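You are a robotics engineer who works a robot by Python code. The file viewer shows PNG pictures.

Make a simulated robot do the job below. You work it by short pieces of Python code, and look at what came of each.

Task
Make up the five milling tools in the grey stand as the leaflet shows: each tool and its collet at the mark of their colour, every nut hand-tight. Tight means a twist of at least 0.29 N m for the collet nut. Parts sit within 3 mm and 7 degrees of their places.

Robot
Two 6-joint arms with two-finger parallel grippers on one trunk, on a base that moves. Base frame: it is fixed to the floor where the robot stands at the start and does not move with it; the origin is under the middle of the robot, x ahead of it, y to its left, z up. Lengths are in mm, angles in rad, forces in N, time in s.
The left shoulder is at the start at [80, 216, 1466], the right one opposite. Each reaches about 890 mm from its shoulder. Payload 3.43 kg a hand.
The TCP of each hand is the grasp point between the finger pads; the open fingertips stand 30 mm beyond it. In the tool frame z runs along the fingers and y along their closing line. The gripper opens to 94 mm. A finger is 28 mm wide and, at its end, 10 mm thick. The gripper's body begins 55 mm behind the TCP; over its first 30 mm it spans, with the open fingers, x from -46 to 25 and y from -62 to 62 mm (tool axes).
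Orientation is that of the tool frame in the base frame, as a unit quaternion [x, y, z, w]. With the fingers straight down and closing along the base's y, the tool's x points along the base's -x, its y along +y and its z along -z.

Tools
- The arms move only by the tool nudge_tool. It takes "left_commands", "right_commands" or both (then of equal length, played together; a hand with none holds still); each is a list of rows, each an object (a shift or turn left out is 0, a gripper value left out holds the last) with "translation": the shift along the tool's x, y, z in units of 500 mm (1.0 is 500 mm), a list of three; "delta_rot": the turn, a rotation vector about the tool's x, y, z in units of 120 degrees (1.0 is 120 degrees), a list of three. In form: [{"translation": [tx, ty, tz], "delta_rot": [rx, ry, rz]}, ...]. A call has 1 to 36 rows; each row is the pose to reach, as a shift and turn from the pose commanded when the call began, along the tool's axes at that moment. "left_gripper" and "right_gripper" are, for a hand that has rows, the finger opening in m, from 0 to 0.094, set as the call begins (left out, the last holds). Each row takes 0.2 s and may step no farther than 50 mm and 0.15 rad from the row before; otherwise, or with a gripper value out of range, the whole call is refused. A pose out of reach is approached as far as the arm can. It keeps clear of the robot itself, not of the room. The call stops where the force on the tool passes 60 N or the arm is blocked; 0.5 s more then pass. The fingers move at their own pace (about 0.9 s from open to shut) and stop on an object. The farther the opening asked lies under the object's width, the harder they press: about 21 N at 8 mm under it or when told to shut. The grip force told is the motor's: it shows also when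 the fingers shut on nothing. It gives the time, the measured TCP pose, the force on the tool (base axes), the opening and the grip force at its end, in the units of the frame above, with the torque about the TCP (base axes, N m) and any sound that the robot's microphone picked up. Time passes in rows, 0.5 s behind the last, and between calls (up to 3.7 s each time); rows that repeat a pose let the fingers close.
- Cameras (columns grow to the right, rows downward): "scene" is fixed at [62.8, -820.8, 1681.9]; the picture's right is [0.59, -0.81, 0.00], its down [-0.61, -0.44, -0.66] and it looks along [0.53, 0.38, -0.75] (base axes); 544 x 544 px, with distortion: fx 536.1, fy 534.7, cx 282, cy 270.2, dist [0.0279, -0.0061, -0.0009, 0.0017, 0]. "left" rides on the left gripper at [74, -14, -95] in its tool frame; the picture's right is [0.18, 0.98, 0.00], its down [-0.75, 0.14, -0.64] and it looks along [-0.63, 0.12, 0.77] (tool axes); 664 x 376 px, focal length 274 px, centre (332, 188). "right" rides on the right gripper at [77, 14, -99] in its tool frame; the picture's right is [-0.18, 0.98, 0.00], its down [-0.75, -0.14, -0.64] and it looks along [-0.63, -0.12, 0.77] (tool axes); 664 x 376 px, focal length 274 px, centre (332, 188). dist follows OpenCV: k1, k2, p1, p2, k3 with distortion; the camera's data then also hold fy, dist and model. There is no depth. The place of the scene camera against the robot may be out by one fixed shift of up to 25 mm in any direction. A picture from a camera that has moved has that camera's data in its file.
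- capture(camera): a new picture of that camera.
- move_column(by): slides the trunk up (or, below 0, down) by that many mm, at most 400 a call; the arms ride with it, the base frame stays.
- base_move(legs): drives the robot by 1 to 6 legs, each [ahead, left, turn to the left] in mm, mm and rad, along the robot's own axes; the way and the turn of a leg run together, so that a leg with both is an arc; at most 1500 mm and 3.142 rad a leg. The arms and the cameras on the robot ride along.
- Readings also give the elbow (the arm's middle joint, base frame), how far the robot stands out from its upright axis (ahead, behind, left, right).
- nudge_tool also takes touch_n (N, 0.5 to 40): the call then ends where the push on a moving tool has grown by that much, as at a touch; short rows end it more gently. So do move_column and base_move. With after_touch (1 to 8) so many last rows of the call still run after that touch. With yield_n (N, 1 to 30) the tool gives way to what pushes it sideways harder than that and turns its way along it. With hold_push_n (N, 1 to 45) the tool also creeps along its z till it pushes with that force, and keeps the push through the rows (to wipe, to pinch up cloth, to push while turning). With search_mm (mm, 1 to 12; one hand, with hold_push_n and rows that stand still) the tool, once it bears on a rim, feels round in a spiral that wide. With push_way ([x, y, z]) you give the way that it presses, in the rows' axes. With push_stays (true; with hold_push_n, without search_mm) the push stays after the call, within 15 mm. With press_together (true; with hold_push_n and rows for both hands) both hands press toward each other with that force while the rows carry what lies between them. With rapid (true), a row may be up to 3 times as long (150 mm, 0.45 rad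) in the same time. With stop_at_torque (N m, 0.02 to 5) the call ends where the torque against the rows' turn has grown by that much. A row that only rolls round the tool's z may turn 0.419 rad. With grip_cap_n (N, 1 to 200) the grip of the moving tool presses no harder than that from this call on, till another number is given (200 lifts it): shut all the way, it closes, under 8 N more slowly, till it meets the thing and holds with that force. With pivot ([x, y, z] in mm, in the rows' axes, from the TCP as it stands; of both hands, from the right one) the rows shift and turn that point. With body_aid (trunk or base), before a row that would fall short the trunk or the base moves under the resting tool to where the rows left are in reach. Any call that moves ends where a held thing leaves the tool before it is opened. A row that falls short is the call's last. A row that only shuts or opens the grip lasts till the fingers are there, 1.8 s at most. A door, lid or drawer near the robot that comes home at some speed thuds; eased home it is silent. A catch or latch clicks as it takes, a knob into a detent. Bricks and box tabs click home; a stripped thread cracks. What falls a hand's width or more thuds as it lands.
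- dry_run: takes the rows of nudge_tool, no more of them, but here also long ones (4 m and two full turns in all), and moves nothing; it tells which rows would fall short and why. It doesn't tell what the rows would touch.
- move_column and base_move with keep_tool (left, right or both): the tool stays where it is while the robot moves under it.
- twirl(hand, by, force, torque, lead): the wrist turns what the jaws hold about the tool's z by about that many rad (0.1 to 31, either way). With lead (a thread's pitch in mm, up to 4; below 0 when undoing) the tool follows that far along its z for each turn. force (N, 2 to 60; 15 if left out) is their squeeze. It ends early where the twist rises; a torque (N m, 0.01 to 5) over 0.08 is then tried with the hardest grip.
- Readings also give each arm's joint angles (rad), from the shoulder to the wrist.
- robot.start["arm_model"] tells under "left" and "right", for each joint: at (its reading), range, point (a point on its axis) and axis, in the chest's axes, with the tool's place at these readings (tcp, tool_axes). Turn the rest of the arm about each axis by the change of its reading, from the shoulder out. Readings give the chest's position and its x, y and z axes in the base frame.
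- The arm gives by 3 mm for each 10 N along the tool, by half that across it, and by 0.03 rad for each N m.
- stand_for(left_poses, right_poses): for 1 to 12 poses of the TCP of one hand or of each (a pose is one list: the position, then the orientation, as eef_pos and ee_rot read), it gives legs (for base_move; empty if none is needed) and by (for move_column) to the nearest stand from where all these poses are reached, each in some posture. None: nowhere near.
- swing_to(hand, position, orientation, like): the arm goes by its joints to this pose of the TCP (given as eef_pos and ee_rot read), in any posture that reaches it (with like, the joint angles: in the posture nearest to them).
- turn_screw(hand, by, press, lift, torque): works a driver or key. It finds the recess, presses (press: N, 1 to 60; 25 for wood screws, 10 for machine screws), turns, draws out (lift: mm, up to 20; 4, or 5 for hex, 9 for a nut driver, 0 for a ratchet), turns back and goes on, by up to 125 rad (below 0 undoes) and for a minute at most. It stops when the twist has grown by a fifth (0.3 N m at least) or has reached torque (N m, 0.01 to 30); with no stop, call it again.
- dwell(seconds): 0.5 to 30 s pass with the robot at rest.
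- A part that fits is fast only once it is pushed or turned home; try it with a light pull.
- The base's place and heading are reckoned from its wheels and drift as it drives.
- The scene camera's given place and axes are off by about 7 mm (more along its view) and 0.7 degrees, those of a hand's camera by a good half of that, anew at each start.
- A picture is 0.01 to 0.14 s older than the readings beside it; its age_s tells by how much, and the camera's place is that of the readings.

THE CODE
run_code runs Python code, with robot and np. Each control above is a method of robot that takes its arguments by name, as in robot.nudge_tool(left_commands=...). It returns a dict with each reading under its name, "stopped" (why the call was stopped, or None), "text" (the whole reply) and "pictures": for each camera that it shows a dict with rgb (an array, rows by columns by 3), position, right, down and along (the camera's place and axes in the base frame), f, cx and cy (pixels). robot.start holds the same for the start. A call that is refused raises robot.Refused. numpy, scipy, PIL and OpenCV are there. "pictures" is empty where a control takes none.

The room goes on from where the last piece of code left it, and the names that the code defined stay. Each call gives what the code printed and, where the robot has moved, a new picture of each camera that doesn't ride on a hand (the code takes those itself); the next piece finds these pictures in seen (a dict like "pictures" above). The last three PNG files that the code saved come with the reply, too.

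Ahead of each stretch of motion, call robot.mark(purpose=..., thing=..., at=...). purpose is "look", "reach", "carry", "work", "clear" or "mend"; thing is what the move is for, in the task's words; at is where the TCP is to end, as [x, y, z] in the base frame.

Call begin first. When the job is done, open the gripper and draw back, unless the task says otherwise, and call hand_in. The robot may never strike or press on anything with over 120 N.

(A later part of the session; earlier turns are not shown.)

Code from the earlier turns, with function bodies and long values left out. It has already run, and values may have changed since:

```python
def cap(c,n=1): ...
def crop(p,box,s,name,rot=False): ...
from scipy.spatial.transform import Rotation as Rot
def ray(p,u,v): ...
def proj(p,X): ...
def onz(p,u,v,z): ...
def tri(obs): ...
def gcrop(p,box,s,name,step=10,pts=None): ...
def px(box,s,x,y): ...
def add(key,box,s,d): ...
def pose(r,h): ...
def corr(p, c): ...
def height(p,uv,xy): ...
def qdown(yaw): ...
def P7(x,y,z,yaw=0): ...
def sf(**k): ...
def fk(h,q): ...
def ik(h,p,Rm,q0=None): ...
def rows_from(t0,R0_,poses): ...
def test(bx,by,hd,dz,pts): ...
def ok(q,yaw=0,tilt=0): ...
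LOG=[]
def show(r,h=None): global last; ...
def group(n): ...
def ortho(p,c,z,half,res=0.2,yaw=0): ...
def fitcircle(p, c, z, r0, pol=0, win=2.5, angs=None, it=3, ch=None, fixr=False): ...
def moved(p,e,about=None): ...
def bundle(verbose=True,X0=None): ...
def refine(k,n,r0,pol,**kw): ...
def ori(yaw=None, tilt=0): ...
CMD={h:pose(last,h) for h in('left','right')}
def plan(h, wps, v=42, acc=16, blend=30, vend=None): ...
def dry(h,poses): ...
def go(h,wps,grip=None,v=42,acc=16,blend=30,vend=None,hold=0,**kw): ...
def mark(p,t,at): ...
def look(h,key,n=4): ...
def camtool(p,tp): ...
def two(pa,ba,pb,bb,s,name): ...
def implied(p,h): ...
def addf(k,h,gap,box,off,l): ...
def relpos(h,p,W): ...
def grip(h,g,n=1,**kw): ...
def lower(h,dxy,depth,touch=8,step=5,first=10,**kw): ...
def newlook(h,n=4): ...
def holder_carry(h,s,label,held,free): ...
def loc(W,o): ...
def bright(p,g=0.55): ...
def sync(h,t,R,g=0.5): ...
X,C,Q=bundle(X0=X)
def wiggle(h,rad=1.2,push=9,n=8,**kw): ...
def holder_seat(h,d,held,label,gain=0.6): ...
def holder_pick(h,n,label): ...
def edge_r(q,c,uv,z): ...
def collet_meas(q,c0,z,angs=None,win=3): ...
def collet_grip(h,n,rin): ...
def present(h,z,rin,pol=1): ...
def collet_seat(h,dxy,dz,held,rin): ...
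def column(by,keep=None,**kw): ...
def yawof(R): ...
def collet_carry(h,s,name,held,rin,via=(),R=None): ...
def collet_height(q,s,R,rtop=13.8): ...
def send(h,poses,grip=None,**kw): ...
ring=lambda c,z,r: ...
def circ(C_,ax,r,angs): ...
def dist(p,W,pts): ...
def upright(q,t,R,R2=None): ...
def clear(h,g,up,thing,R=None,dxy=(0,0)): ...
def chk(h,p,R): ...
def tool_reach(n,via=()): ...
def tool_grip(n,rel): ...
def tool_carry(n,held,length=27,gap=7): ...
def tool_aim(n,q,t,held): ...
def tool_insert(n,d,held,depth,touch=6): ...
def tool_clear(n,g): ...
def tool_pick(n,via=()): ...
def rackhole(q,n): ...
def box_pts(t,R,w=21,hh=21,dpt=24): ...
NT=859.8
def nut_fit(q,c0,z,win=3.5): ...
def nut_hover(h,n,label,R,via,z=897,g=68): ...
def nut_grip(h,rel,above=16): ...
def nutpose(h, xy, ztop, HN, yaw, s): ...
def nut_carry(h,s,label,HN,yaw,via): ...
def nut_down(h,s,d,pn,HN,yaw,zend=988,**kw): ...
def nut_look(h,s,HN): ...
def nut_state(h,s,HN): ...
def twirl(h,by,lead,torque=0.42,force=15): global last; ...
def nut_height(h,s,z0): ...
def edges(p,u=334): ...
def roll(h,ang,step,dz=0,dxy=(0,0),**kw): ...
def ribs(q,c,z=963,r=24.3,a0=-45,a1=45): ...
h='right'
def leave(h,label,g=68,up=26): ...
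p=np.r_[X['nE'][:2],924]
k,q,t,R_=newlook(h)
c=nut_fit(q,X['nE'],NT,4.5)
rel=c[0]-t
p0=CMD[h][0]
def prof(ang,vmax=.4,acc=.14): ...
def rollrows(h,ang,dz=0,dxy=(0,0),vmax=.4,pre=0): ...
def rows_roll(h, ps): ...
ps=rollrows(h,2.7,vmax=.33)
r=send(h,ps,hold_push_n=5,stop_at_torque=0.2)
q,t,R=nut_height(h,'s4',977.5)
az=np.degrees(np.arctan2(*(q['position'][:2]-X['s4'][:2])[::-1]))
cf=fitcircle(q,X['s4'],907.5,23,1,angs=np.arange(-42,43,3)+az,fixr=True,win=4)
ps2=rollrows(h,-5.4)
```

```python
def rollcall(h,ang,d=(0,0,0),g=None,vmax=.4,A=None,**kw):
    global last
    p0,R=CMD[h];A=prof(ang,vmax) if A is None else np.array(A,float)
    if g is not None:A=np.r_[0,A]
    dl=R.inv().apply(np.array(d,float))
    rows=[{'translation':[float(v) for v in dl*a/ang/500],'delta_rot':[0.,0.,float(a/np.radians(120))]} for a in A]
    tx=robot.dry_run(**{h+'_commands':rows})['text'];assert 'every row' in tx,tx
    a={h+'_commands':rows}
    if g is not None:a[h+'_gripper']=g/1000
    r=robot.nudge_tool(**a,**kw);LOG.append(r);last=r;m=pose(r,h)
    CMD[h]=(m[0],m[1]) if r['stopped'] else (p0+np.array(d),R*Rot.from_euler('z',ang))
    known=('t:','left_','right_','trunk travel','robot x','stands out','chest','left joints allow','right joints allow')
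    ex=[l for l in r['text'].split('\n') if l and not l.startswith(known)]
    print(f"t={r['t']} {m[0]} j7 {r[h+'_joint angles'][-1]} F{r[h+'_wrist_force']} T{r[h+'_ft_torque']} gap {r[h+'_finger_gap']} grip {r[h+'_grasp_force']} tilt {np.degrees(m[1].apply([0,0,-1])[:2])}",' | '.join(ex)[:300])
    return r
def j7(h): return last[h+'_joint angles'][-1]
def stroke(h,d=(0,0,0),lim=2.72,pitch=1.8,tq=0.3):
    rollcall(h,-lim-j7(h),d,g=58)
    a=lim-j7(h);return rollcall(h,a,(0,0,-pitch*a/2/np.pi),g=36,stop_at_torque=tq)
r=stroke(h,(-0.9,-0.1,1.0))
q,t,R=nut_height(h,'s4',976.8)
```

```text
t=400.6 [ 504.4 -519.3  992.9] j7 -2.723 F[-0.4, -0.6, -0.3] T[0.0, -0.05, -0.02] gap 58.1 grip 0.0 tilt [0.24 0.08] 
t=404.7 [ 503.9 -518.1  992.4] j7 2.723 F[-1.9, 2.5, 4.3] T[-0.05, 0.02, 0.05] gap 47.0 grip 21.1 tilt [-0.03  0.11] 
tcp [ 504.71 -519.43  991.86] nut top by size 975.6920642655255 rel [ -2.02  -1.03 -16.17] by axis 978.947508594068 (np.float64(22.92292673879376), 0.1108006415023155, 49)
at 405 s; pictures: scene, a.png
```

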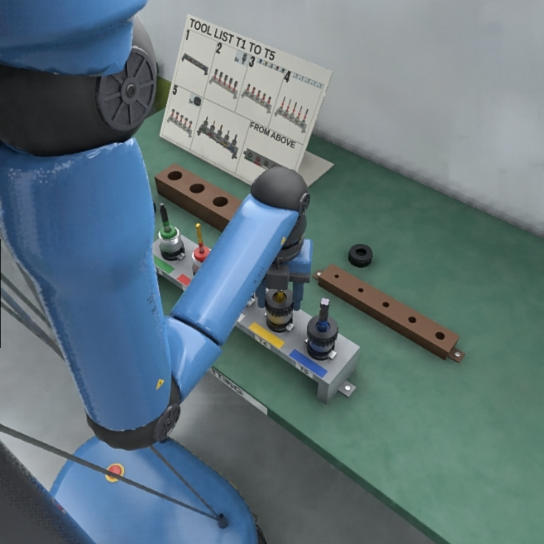

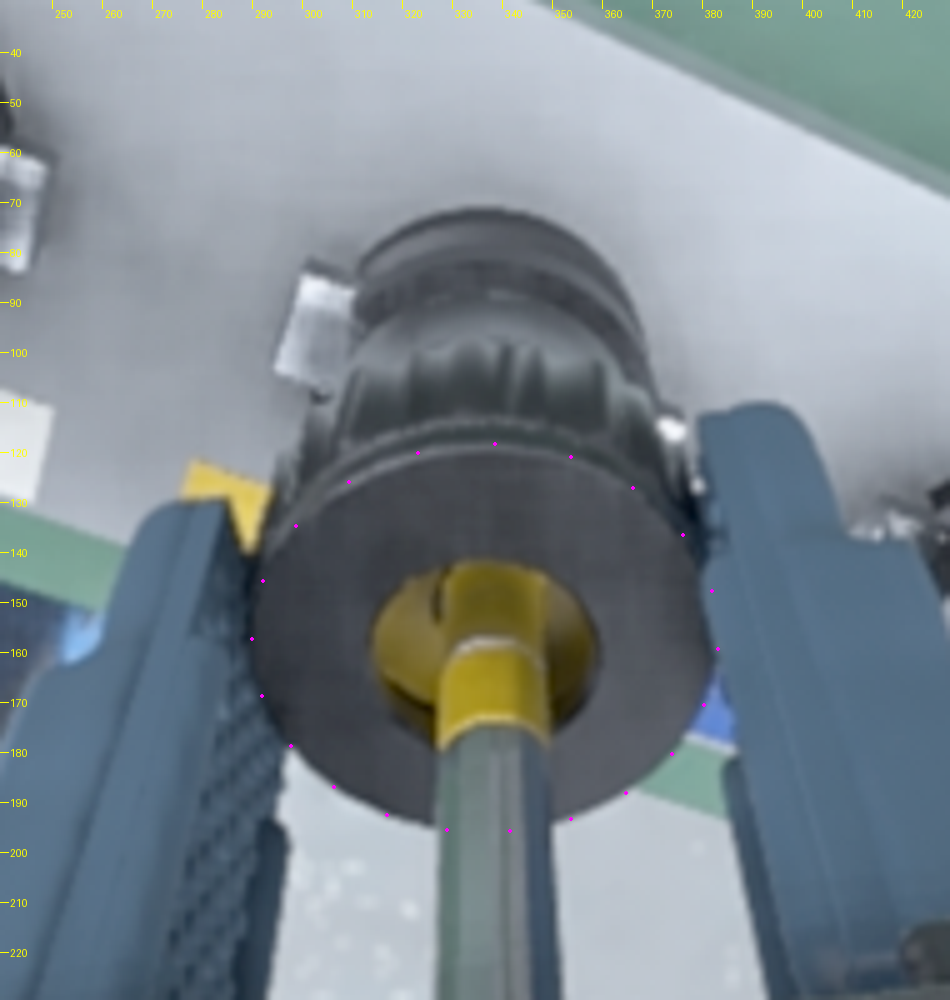

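```python
def run_down(h,n,d0=(0,0,0),pitch=1.5,zmin=985.5):
    d=np.array(d0,float)
    for i in range(n):
        r=stroke(h,d,pitch=pitch)
        if r['stopped']: return True
        F=np.array(r[h+'_wrist_force']);assert np.abs(F).max()<14
        d=np.r_[np.clip(F[:2]*.1,-.6,.6),np.clip((F[2]-1.5)*.25,-.8,1.2)]
        if pose(r,h)[0][2]-1.4+d[2]<zmin: d[2]=zmin+1.4-pose(r,h)[0][2]
    return False
done=run_down(h,3,(-0.6,0.3,0.7));print(done)
q,t,R=nut_height(h,'s4',973.5)
```

```text
t=409.2 [ 502.8 -519.9  992.7] j7 -2.726 F[0.0, 0.2, 1.5] T[-0.04, 0.01, 0.0] gap 57.9 grip 0.0 tilt [ 0.23 -0.04] 
t=413.4 [ 502.2 -519.7  989.9] j7 2.724 F[-1.6, -1.1, 0.2] T[0.0, -0.04, 0.05] gap 46.6 grip 20.6 tilt [-0.11 -0.03] 
t=417.7 [ 503.7 -519.8  990.7] j7 -2.723 F[0.8, -0.1, -0.5] T[0.01, 0.04, 0.01] gap 57.3 grip 0.0 tilt [0.13 0.09] 
t=422.1 [ 503.6 -519.4  988.7] j7 2.728 F[0.8, 0.4, 0.5] T[0.12, 0.07, 0.01] gap 46.6 grip 21.0 tilt [ 0.06 -0.22] 
t=426.4 [ 503.6 -519.4  989.2] j7 -2.731 F[0.4, 0.1, 1.8] T[0.0, 0.02, -0.01] gap 57.8 grip 0.1 tilt [ 0.06 -0.36] 
t=430.6 [ 502.5 -520.4  987.3] j7 2.726 F[-1.4, 1.5, -0.3] T[0.18, 0.13, 0.04] gap 46.7 grip 21.2 tilt [ 0.03 -0.11] 
False
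tcp [ 504.56 -518.9   986.79] nut top by size 971.6901571665022 rel [ -1.94  -0.9  -15.1 ] by axis 974.7461696389521 (np.float64(22.775112378111146), 0.09395268558767533, 52)
at 431 s; pictures: scene, a.png
```

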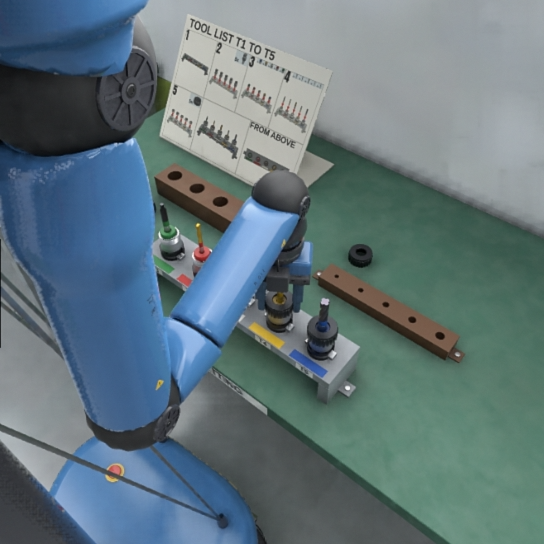

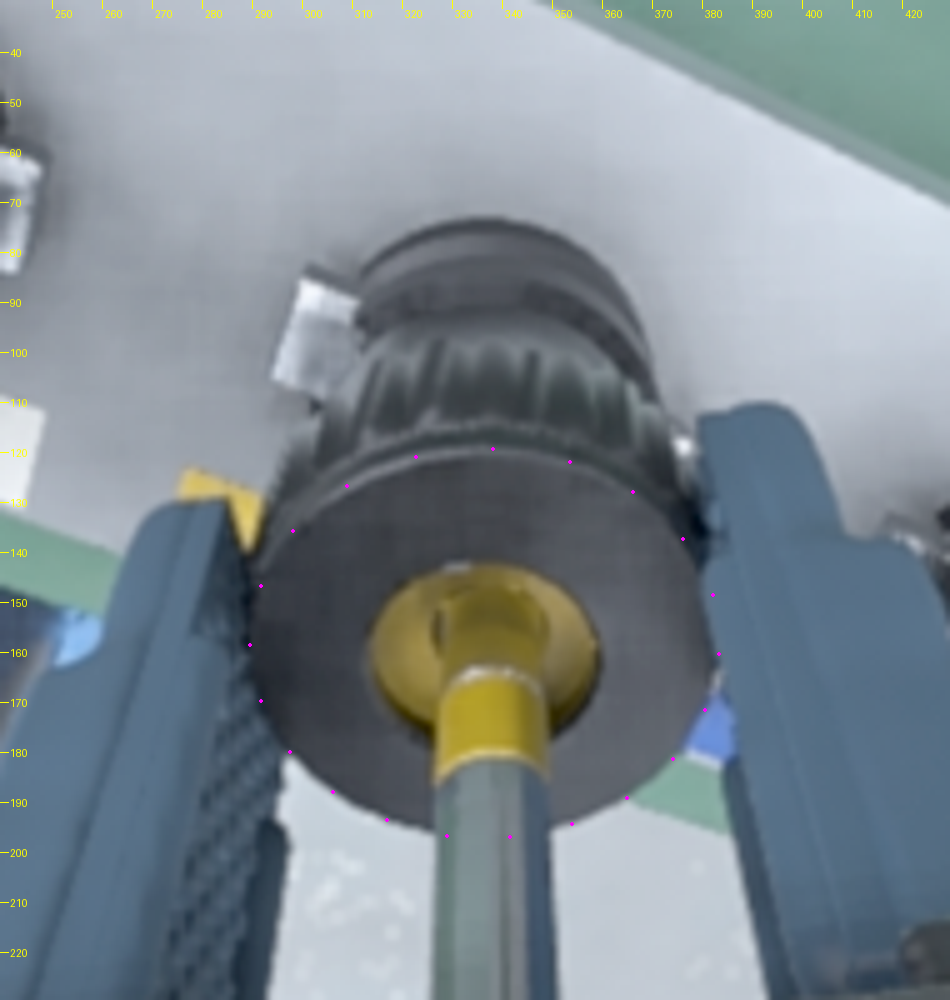

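```python
done=run_down(h,2,(-0.2,0.1,0.2),zmin=985);print(done)
q,t,R=nut_height(h,'s4',972.2)
```

```text
t=434.7 [ 502.9 -520.2  988.9] j7 -2.721 F[0.4, -1.0, 0.0] T[0.01, -0.02, 0.01] gap 57.8 grip 0.1 tilt [0.02 0.11] 
t=436.8 [ 501.8 -518.4  987.8] j7 -1.634 F[-0.9, 0.7, 0.5] T[-0.05, -0.01, -0.28] gap 46.1 grip 21.2 tilt [0.07 0.09] stopped in row 7 (right hand): the torque grew by the amount asked; the commanded pose is now the measured one
True
tcp [ 502.36 -518.1   987.36] nut top by size 972.7076351515925 rel [  0.18  -0.04 -14.65] by axis 972.6506414347846 (np.float64(23.25536486725859), 0.11136246582455556, 51)
at 437 s; pictures: scene, a.png
```

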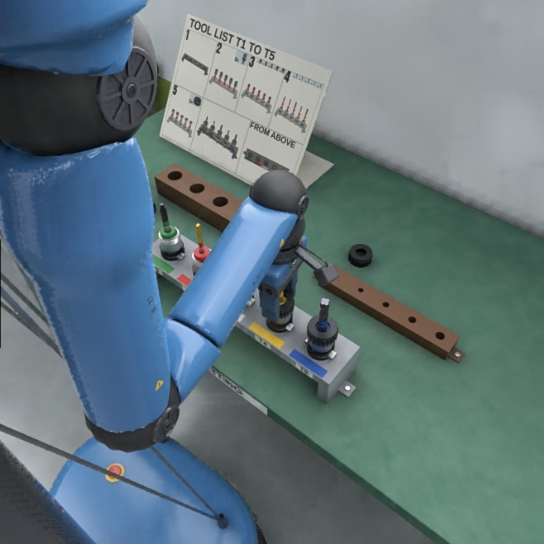

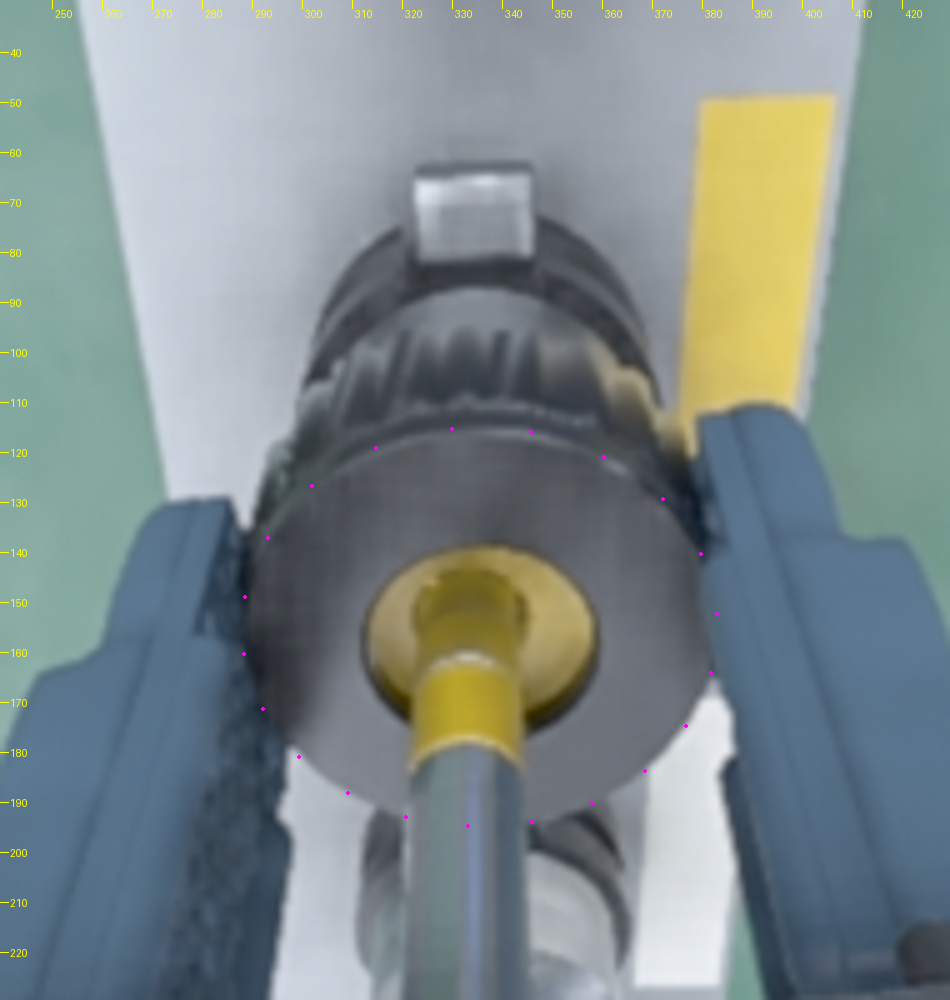

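```python
def snug(h,a=0.3):
    A=np.r_[np.array([.06,.12,.17,.21,.245,.275,.3])*a/.3,a,a]
    r=rollcall(h,a,A=A,stop_at_torque=1.2);return r[h+'_ft_torque'][2]
tq=snug(h)
k,q,t,R=newlook(h,6);gcrop(bright(q,.7),(240,30,430,230),5,'a.png')
```

```text
t=439.1 [ 502.2 -518.4  987.9] j7 -1.353 F[-2.5, -0.1, -0.1] T[0.02, 0.06, 0.37] gap 46.6 grip 21.0 tilt [0.41 0.06]
at 439 s; pictures: scene, a.png
```

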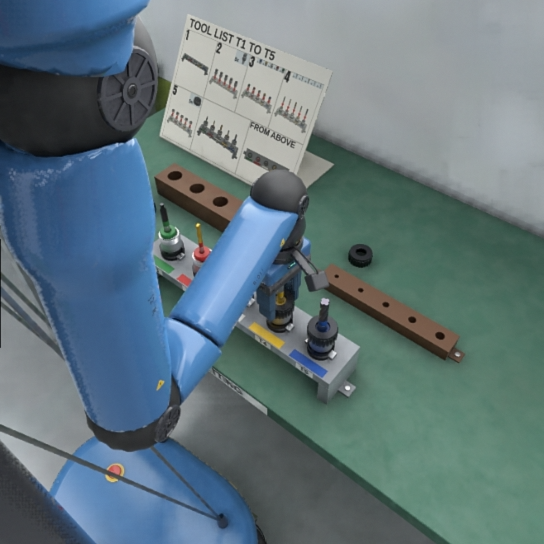

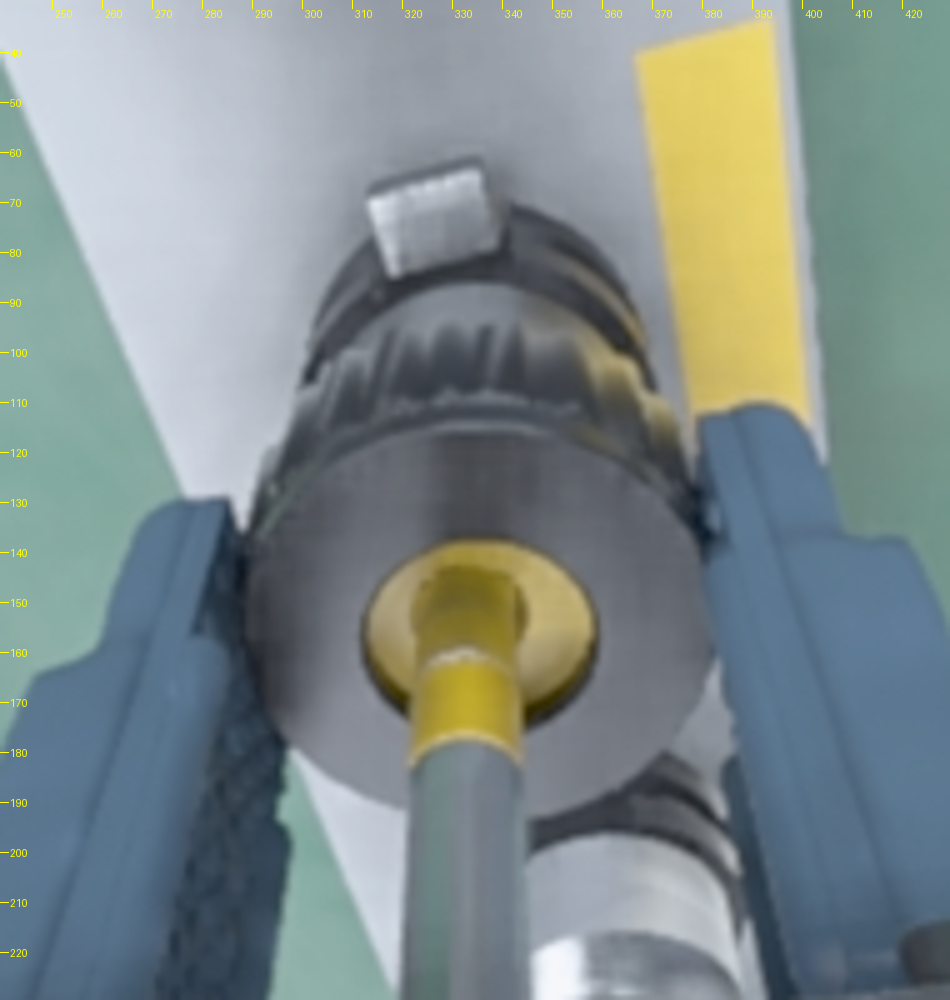

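```python
for i in range(4):
    r=robot.capture(camera='right');print(r.get('t'),r.get('right_ft_torque'),r.get('right_wrist_force'))
print(r['text'][:600])
free=[x['left_ft_torque'][2] for x in LOG[-30:] if 'left_ft_torque' in x];print(np.mean(free),np.std(free))
free=[x['right_ft_torque'][2] for x in LOG[-40:] if 'right_ft_torque' in x and x['right_grasp_force']<1];print(np.mean(free),np.std(free))
```

```text
None None None
None None None
None None None
None None None
taken
-0.007666666666666667 0.017829438827088446
-0.00411764705882353 0.01536184100847129
at 439 s; pictures: none, as the robot has not moved
```

```python
def leave2(h,label,yaw_to,up=28,g=68):
    p0,R=CMD[h];ang=np.radians(yawof(R))-yaw_to
    mark('clear','collet nut of '+label,p0+[0,0,up])
    r=rollcall(h,ang,(0,0,up),g=g);CMD[h]=(pose(r,h)[0]*.5+CMD[h][0]*.5,CMD[h][1]);return r
leave2(h,'T4',np.radians(2))
p0,R=CMD[h];print(p0,yawof(R));ywD=np.radians(8)
p=np.r_[X['nD'][:2]+[1.5,1],925];mark('reach','collet nut for T3',[p[0],p[1],878])
go(h,[(p0+[50,0,3],ori(np.radians(3))),(np.r_[690,-529,985],ori(ywD)),(p,ori(ywD))],blend=36,vend=12)
column(-25)
k,q,t,R_=newlook(h);sync(h,t,R_,.5)
c=nut_fit(q,X['nD'],NT,4.5);rel=c[0]-t;print('rel',rel,c[1:]);gcrop(q,(240,70,430,240),5,'a.png',pts=proj(q,ring(c[0],NT,c[1])))
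```

```text
Traceback (most recent call last):
  File "code112", line 5, in <module>
    leave2(h,'T4',np.radians(2))
    ~~~~~~^^^^^^^^^^^^^^^^^^^^^^
  File "code112", line 4, in leave2
    r=rollcall(h,ang,(0,0,up),g=g);CMD[h]=(pose(r,h)[0]*.5+CMD[h][0]*.5,CMD[h][1]);return r
  File "code107", line 10, in rollcall
    r=robot.nudge_tool(**a,**kw);LOG.append(r);last=r;m=pose(r,h)
Refused: row 3 steps farther than a row can; nothing moved
at 439 s; pictures: scene
```

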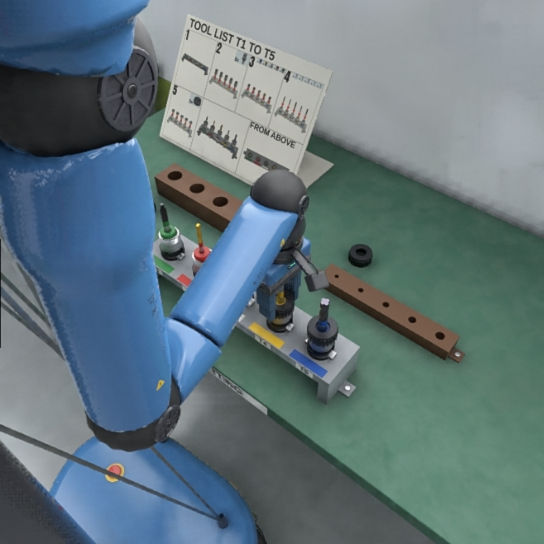

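```python
def leave2(h,label,yaw_to,up=28,g=68):
    global last
    p0,R=CMD[h];ang=np.radians(yawof(R))-yaw_to
    mark('clear','collet nut of '+label,p0+[0,0,up]);sg=np.sign(ang) if ang else 1
    a2=sg*min(abs(ang),.56);a1=ang-a2   # quick roll first, the last part on the way up
    A1=[] if abs(a1)<1e-3 else list(prof(a1+sg*1e-9))
    if A1:
        st_=[];rem=abs(a1)
        n=1
        while np.minimum(.4,.14*np.arange(1,n+1)).clip(max=.14+.2*np.arange(n,0,-1)).sum()<rem:n+=1
        s=np.minimum(.4,.14*np.arange(1,n+1)).clip(max=.14+.2*np.arange(n,0,-1));A1=list(np.cumsum(s)*a1/s.sum())
    rows=[(0,0)]+[(a,0) for a in A1]+[(a1+a2*f,up*u) for f,u in zip((.25,.5,.75,.92,1),(.12,.36,.66,.9,1))]
    dl=R.inv().apply([0,0,1.])
    rows=[{'translation':[float(v) for v in dl*z/500],'delta_rot':[0.,0.,float(a/np.radians(120))]} for a,z in rows]
    tx=robot.dry_run(**{h+'_commands':rows})['text'];assert 'every row' in tx,tx
    r=show(robot.nudge_tool(**{h+'_commands':rows,h+'_gripper':g/1000}),h);CMD[h]=pose(r,h);return r
leave2(h,'T4',np.radians(2))
p0,R=CMD[h];print(p0,yawof(R));ywD=np.radians(8)
p=np.r_[X['nD'][:2]+[1.5,1],925];mark('reach','collet nut for T3',[p[0],p[1],878])
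go(h,[(p0+[50,0,3],ori(np.radians(3))),(np.r_[690,-529,985],ori(ywD)),(p,ori(ywD))],blend=36,vend=12)
column(-25)
k,q,t,R_=newlook(h);sync(h,t,R_,.5)
c=nut_fit(q,X['nD'],NT,4.5);rel=c[0]-t;print('rel',rel,c[1:]);gcrop(q,(240,70,430,240),5,'a.png',pts=proj(q,ring(c[0],NT,c[1])))
```

```text
t=441.9 stopped=None chest=[155.5, -330.4, 1502.9]
 right: [ 503.2 -517.9 1014.4] rot(deg)[ 0.   -0.11  2.41] F[0.1, 0.8, 0.2] T[-0.01, 0.01, 0.02] gap 67.6 grip 0.1
  right joints allow a turn about the tool's z of: [2.967, -2.967]
[ 503.2 -517.9 1014.4] 2.4060714932820493
t=444.4 right [ 773.  -532.6  926.8] F[-0.1, 0.1, 0.2] T[-0.05, -0.02, -0.01] gap 67.6 grip 0.1 chestz 1503.7 m-c [-2.56 -0.3   1.8 ] [-0.36  0.2   0.26] 
t=445.4 stopped=None chest=[154.5, -329.1, 1477.6]
 left: [579.6  28.5 921.5] rot(deg)[-0.11 -0.23 -2.98] F[0.7, -0.8, 0.1] T[0.01, 0.0, 0.03] gap 72.0 grip 0.1
 right: [ 773.  -534.9  900.9] rot(deg)[-0.34  0.11  8.26] F[-0.5, 0.1, -0.6] T[-0.01, 0.03, -0.04] gap 67.6 grip 0.0
rel [  0.47   0.2  -42.42] (np.float64(11.3629201154119), 0.2501233741595552, 72)
at 445 s; pictures: scene, a.png
```

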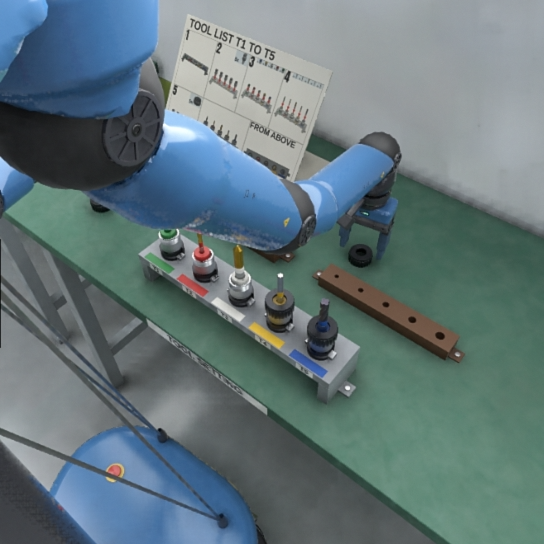

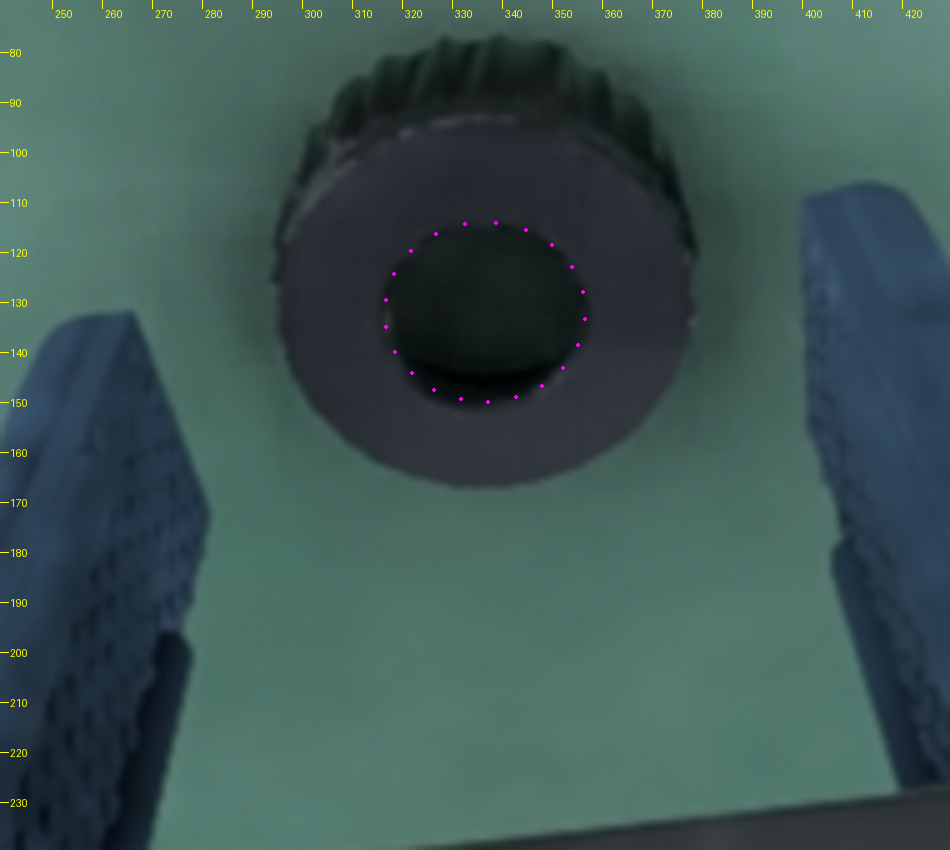

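```python
HN=nut_grip(h,rel,above=15.5);print(HN)
assert 13<HN[2]<19 and np.linalg.norm(HN[:2])<2
mark('carry','collet nut for T3',[*X['s3'][:2],982+HN[2]])
column(27)
p0=CMD[h][0];yw3=np.radians(18)
d,pn=nut_carry(h,'s3','T3',HN,yw3,[(np.r_[p0[:2]+[-25,8],975],None),(np.r_[665,-465,1072],ori(np.radians(14),np.radians(5)))])
print(d,pn)
```

```text
t=446.5 right [ 773.9 -534.2  874.9] F[-0.5, 0.2, -0.3] T[-0.02, 0.0, -0.02] gap 67.6 grip 0.1 chestz 1477.6 m-c [-1.04 -1.13  1.26] [-0.23  0.13  0.13] 
t=447.2 right [ 775.1 -533.6  875.6] F[0.1, -0.8, -1.0] T[0.01, 0.01, -0.01] gap 46.9 grip 20.8 chestz 1477.6 m-c [ 0.16 -0.53  1.96] [-0.23  0.13  0.13] 
held [ -1.59  -0.26 -14.52] (np.float64(11.071168784129139), 0.20924003292802773, 71)
[ 1.56  0.03 14.53]
t=448.2 stopped=None chest=[155.8, -329.2, 1504.8]
 left: [580.6  26.7 947.9] rot(deg)[-0.11 -0.11 -2.98] F[-0.1, 0.1, -0.1] T[0.02, -0.01, -0.01] gap 72.0 grip 0.0
 right: [ 773.4 -535.2  901. ] rot(deg)[-0.34  0.23  8.26] F[0.9, -0.7, -0.4] T[0.02, -0.02, 0.0] gap 46.9 grip 20.8
t=451.0 right [ 506.6 -436.2 1089.3] F[-0.3, 0.3, -1.3] T[-0.04, 0.02, 0.04] gap 46.9 grip 20.9 chestz 1503.7 m-c [-1.32 -5.03  0.75] [ 0.14  0.07 -0.06] 
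holder [-1.86 -0.75 52.3 ] (0.1069301236670217, 54) collet [-1.12 -0.96 60.5 ] (0.11517745624557207, 33) nut [ 507.45 -434.32 1074.8 ] corr [-0.08  2.86] [0.65 2.65]
[0.28 2.75] [ 507.45 -434.32 1074.8 ]
at 451 s; pictures: scene, c.png, a.png
```

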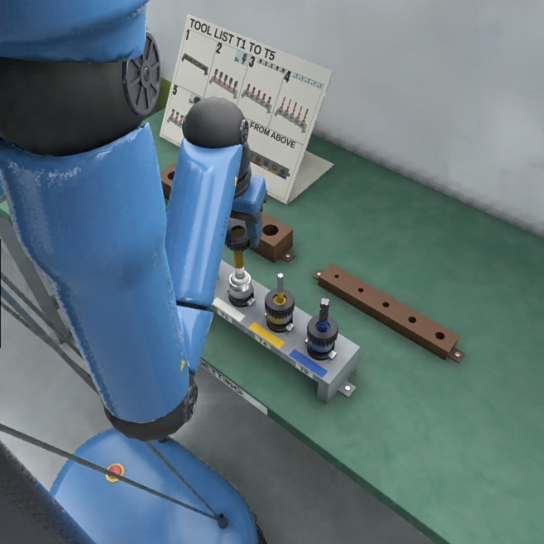

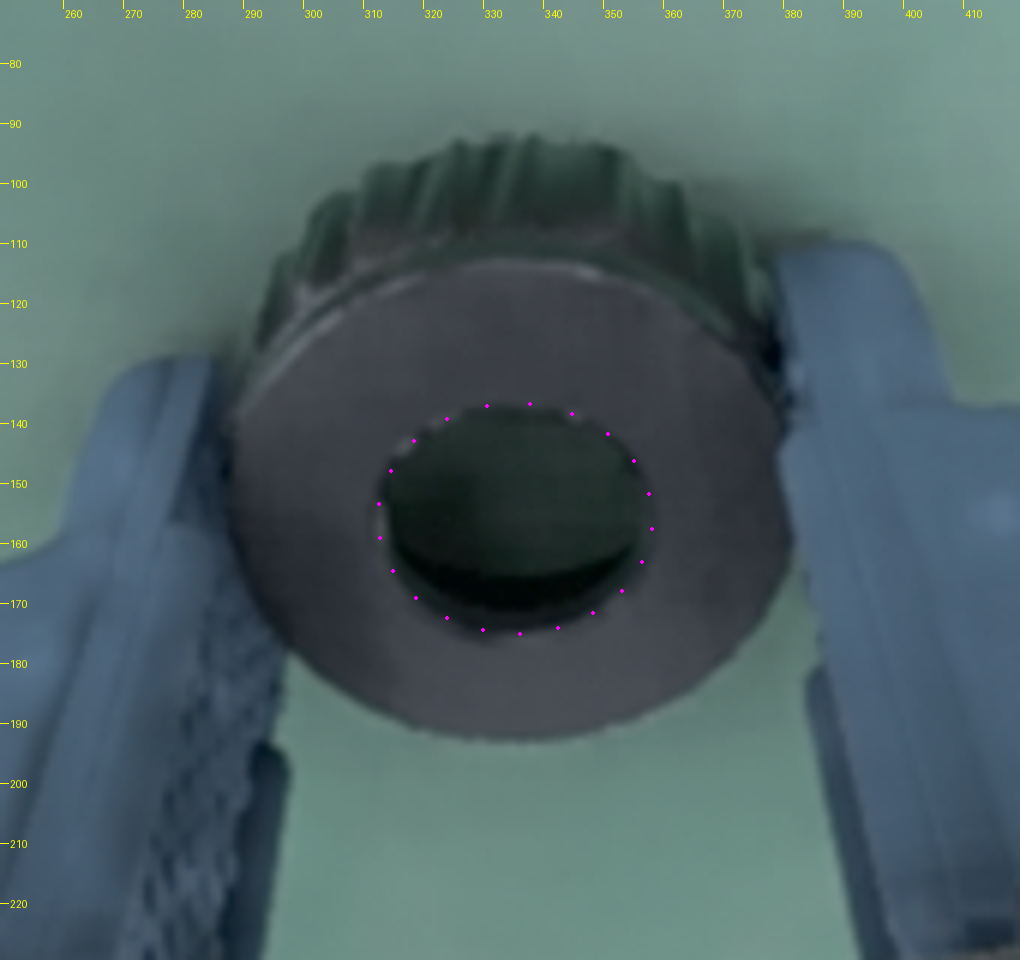

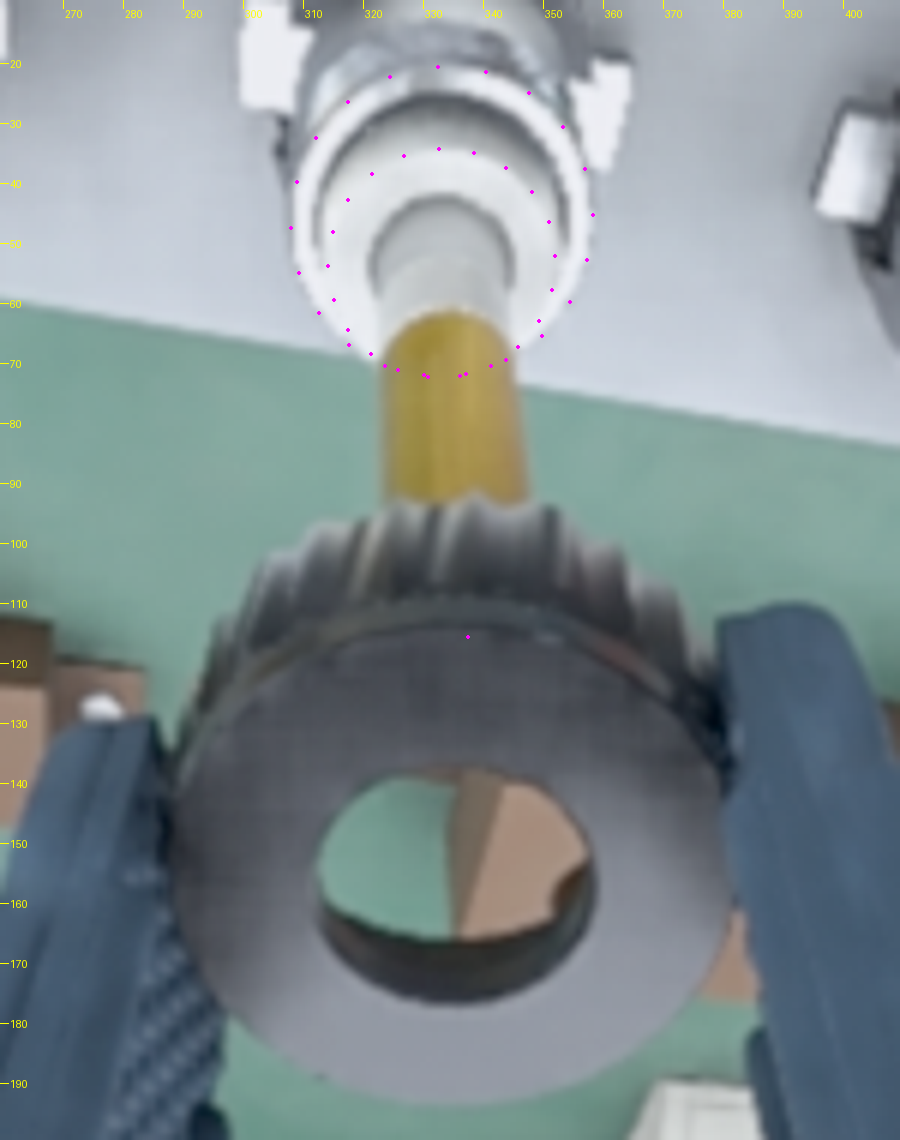

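```python
HN0=HN.copy();HN=np.array([0.9,0,15.3]);R=CMD[h][1]
dp=R.apply(HN-HN0);pn=pn+dp;d=d-dp[:2];print(d,pn)
d1,d2,pn=nut_down(h,'s3',d,pn,HN,yw3,touch_n=5)
```

```text
[-0.49  2.53] [ 508.22 -434.1  1074.17]
t=454.9 right [ 509.1 -428.9 1003.1] F[0.5, 0.1, -2.4] T[0.0, -0.01, 0.02] gap 46.9 grip 20.6 chestz 1503.7 m-c [-0.55  0.23  0.28] [ 0.02 -0.11  0.06] 
flange [-0.25 -0.11  0.  ] (0.05090098206087035, 29) nut [ -0.01  -0.35 -15.3 ] (np.float64(23.174863290672096), 0.11185885508222526, 39) top z 988.1584232138649 flange-nut [-0.28 -2.87] flange-tcp [-0.3  -3.22] tilt [-0.11 -0.04]
at 455 s; pictures: scene, a.png
```

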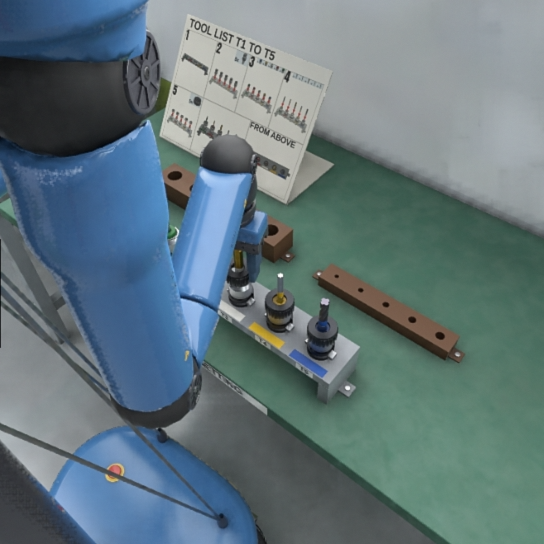

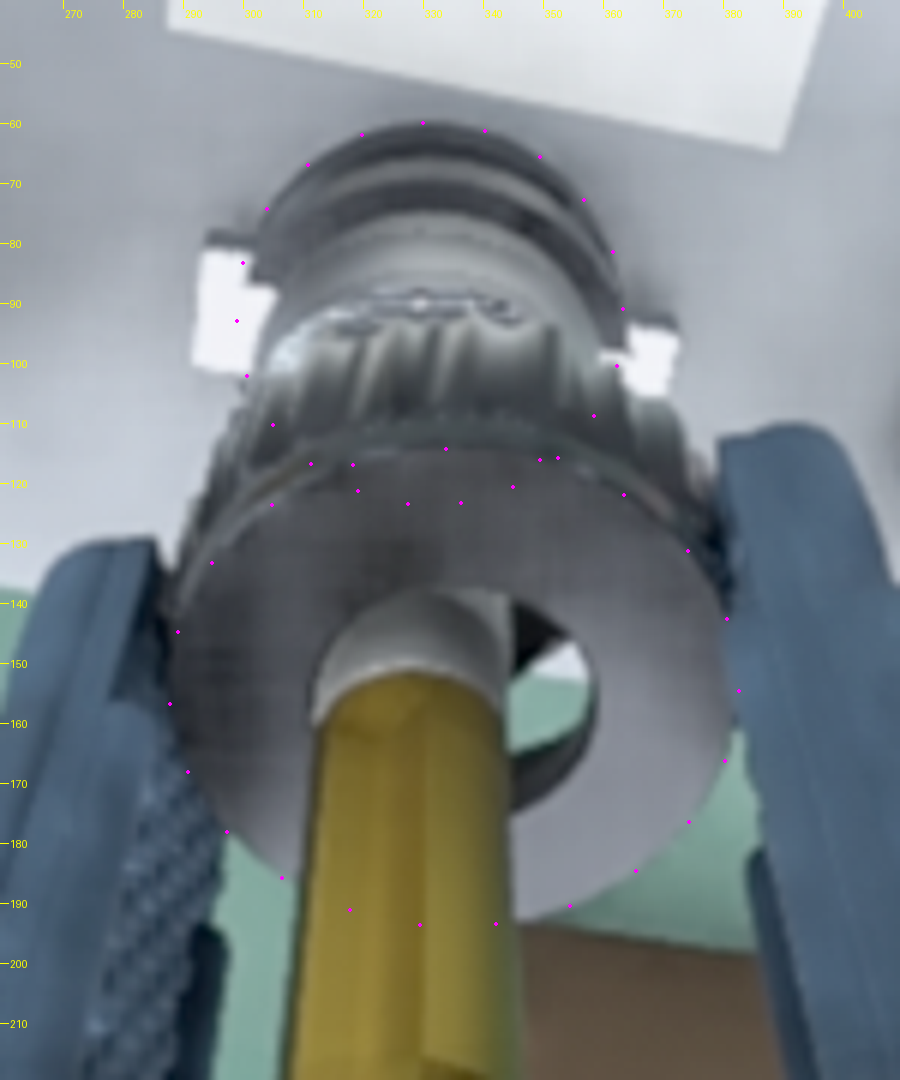

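```python
p0,R=CMD[h]
r=send(h,[(p0+[-0.7,-2.0,-1],R),(p0+[-1.2,-3.4,-3],R),(p0+[-1.2,-3.4,-4],R)])
d1,d2,pn=nut_look(h,'s3',HN)
```

```text
t=455.8 right [ 508.6 -432.2  998.6] F[0.4, -0.2, -1.2] T[0.0, -0.01, -0.02] gap 46.9 grip 21.2 chestz 1503.7 m-c [ 0.3  -0.28 -0.48] [ 0.   -0.07  0.1 ] 
flange [ 0.78 -0.68  0.  ] (0.049017522016871595, 29) nut [ -0.02  -0.39 -15.3 ] (np.float64(23.14858353426465), 0.0916092388566856, 40) top z 984.6103093589164 flange-nut [0.87 0.35] flange-tcp [ 0.85 -0.05] tilt [-0.16  0.03]
at 456 s; pictures: scene, a.png
```

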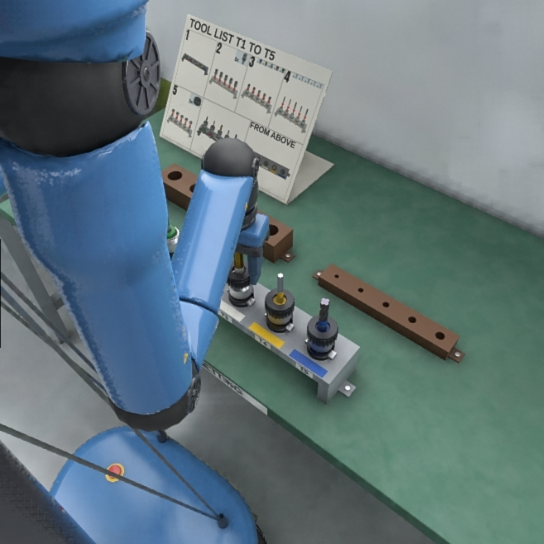

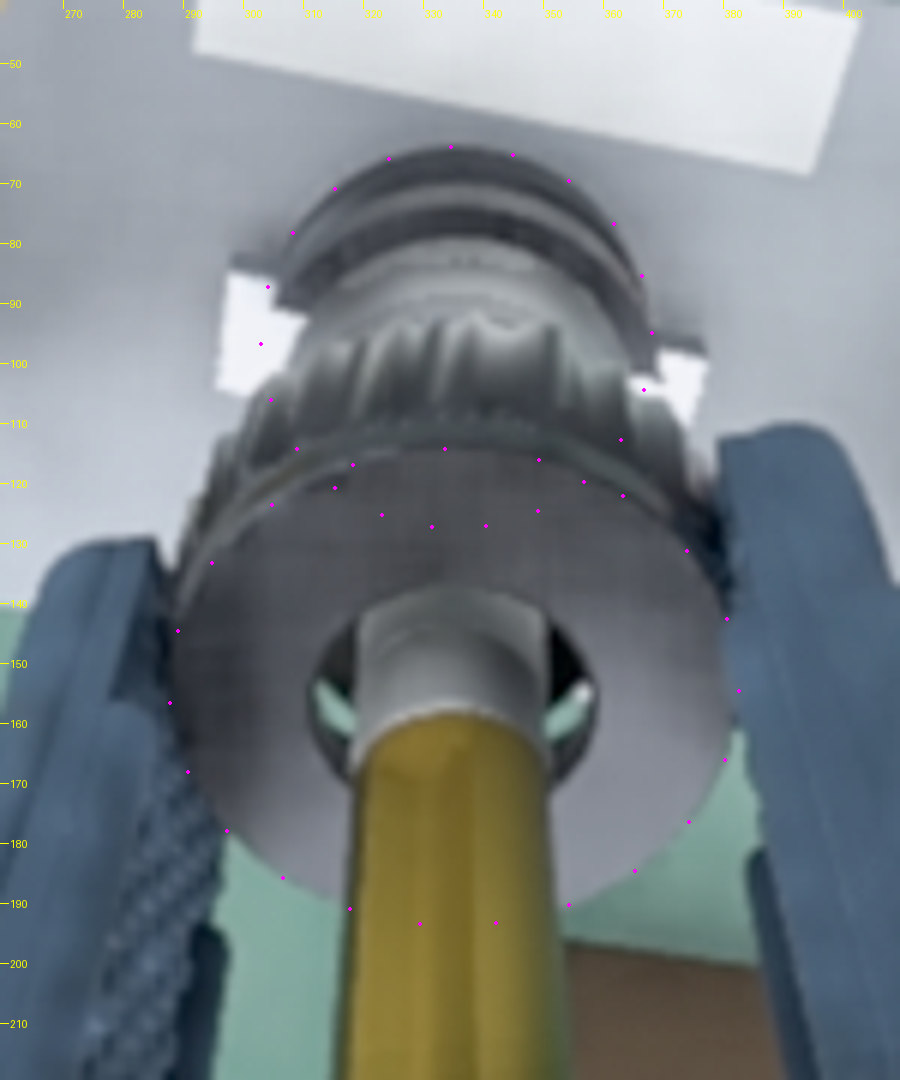

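```python
r=lower(h,[-0.3,-0.1],12,touch=6,step=3,first=3)
d1,d2,pn=nut_look(h,'s3',HN);print(j7(h))
```

```text
t=457.1 right [ 508.4 -431.4  993.3] F[1.5, 1.2, -1.2] T[-0.07, 0.0, 0.07] gap 46.9 grip 21.2 chestz 1504.8 m-c [0.06 0.39 0.  ] [-0.07 -0.15  0.14] stopped in row 4 (right hand): the force on the tool changed by as much as was asked; the commanded pose now lies on the row's line, as far along as the tool got
flange [-0.8  -0.17  0.  ] (0.04810959282422189, 29) nut [  0.06  -0.37 -15.3 ] (np.float64(23.084863554795568), 0.12539296196705152, 41) top z 977.7835395730854 flange-nut [-0.08  0.15] flange-tcp [-0.02 -0.22] tilt [-0.22  0.04]
0.08
at 457 s; pictures: scene, a.png
```

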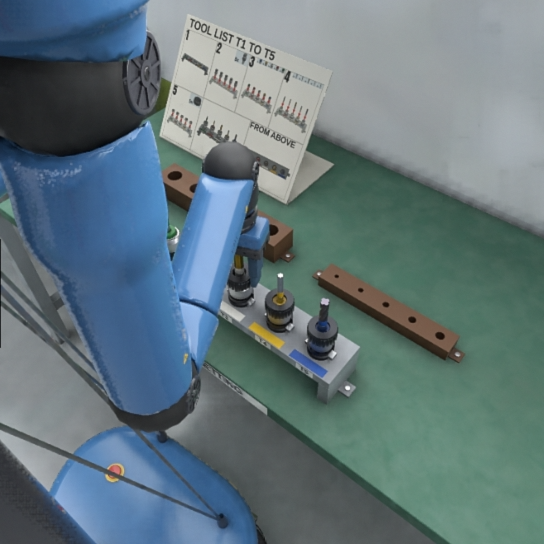

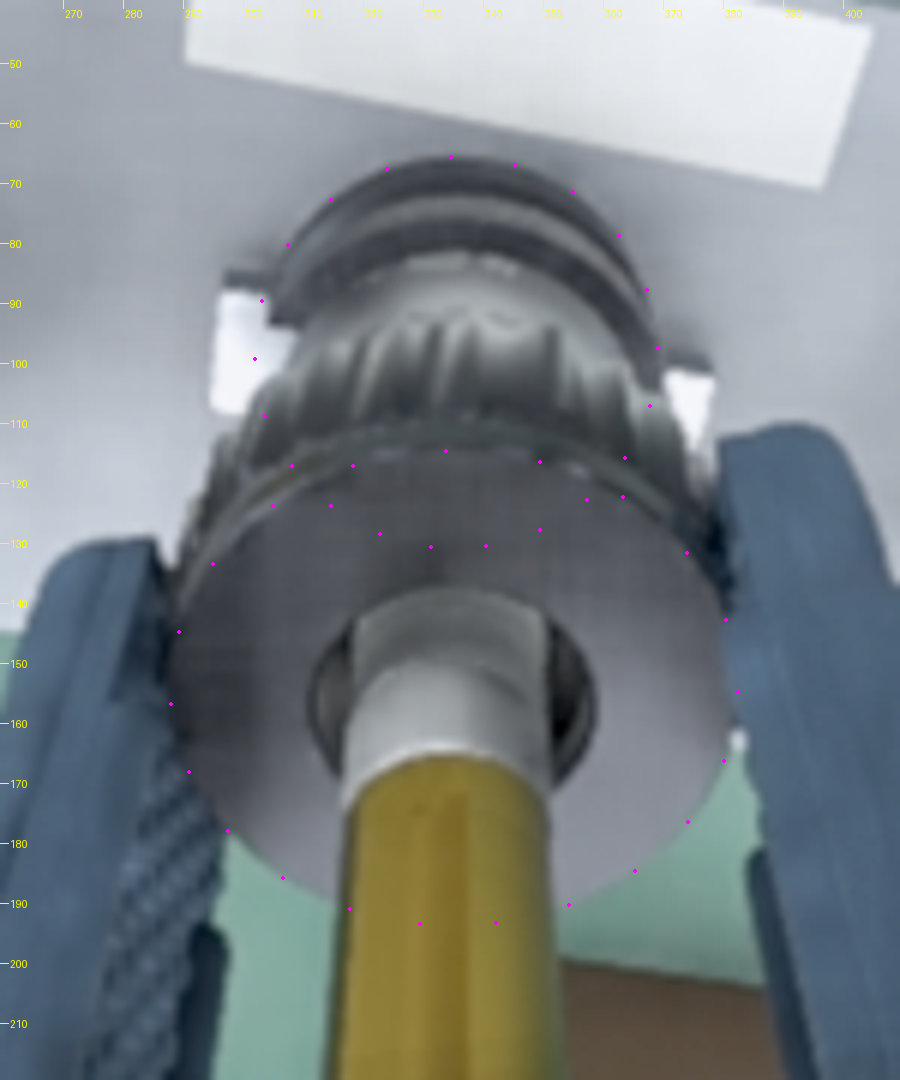

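```python
mark('work','collet nut of T3',[*X['s3'][:2],990])
r=send(h,rollrows(h,2.72-j7(h),dxy=(-0.5,-0.1),vmax=.33),hold_push_n=5,stop_at_torque=0.2)
q,t,R=nut_height(h,'s3',977.5);print(yawof(R),np.degrees(R.apply([0,0,-1])[:2]))
az=np.degrees(np.arctan2(*(q['position'][:2]-X['s3'][:2])[::-1]))
cf=fitcircle(q,X['s3'],907.5,23,1,angs=np.arange(-42,43,3)+az,fixr=True,win=4);print(cf[0]-X['s3'],cf[0]-t,cf[1:])
```

```text
t=459.6 right [ 505.  -433.5  992.6] F[-1.7, -2.1, 3.6] T[0.03, 0.04, 0.04] gap 46.9 grip 20.0 chestz 1504.4 m-c [0. 0. 0.] [ 0.03  0.4  -0.  ] 
tcp [ 506.38 -432.57  991.92] nut top by size 976.6345478622685 rel [  0.18   0.53 -15.29] by axis 975.9483920980127 (np.float64(22.970981987329363), 0.1394075805500279, 45)
-133.3199824375982 [0.18 0.03]
[-2.9  -1.45  0.  ] [ -0.06   0.4  -84.42] (23, 0.05418356007060332, 26)
at 460 s; pictures: scene, a.png
```

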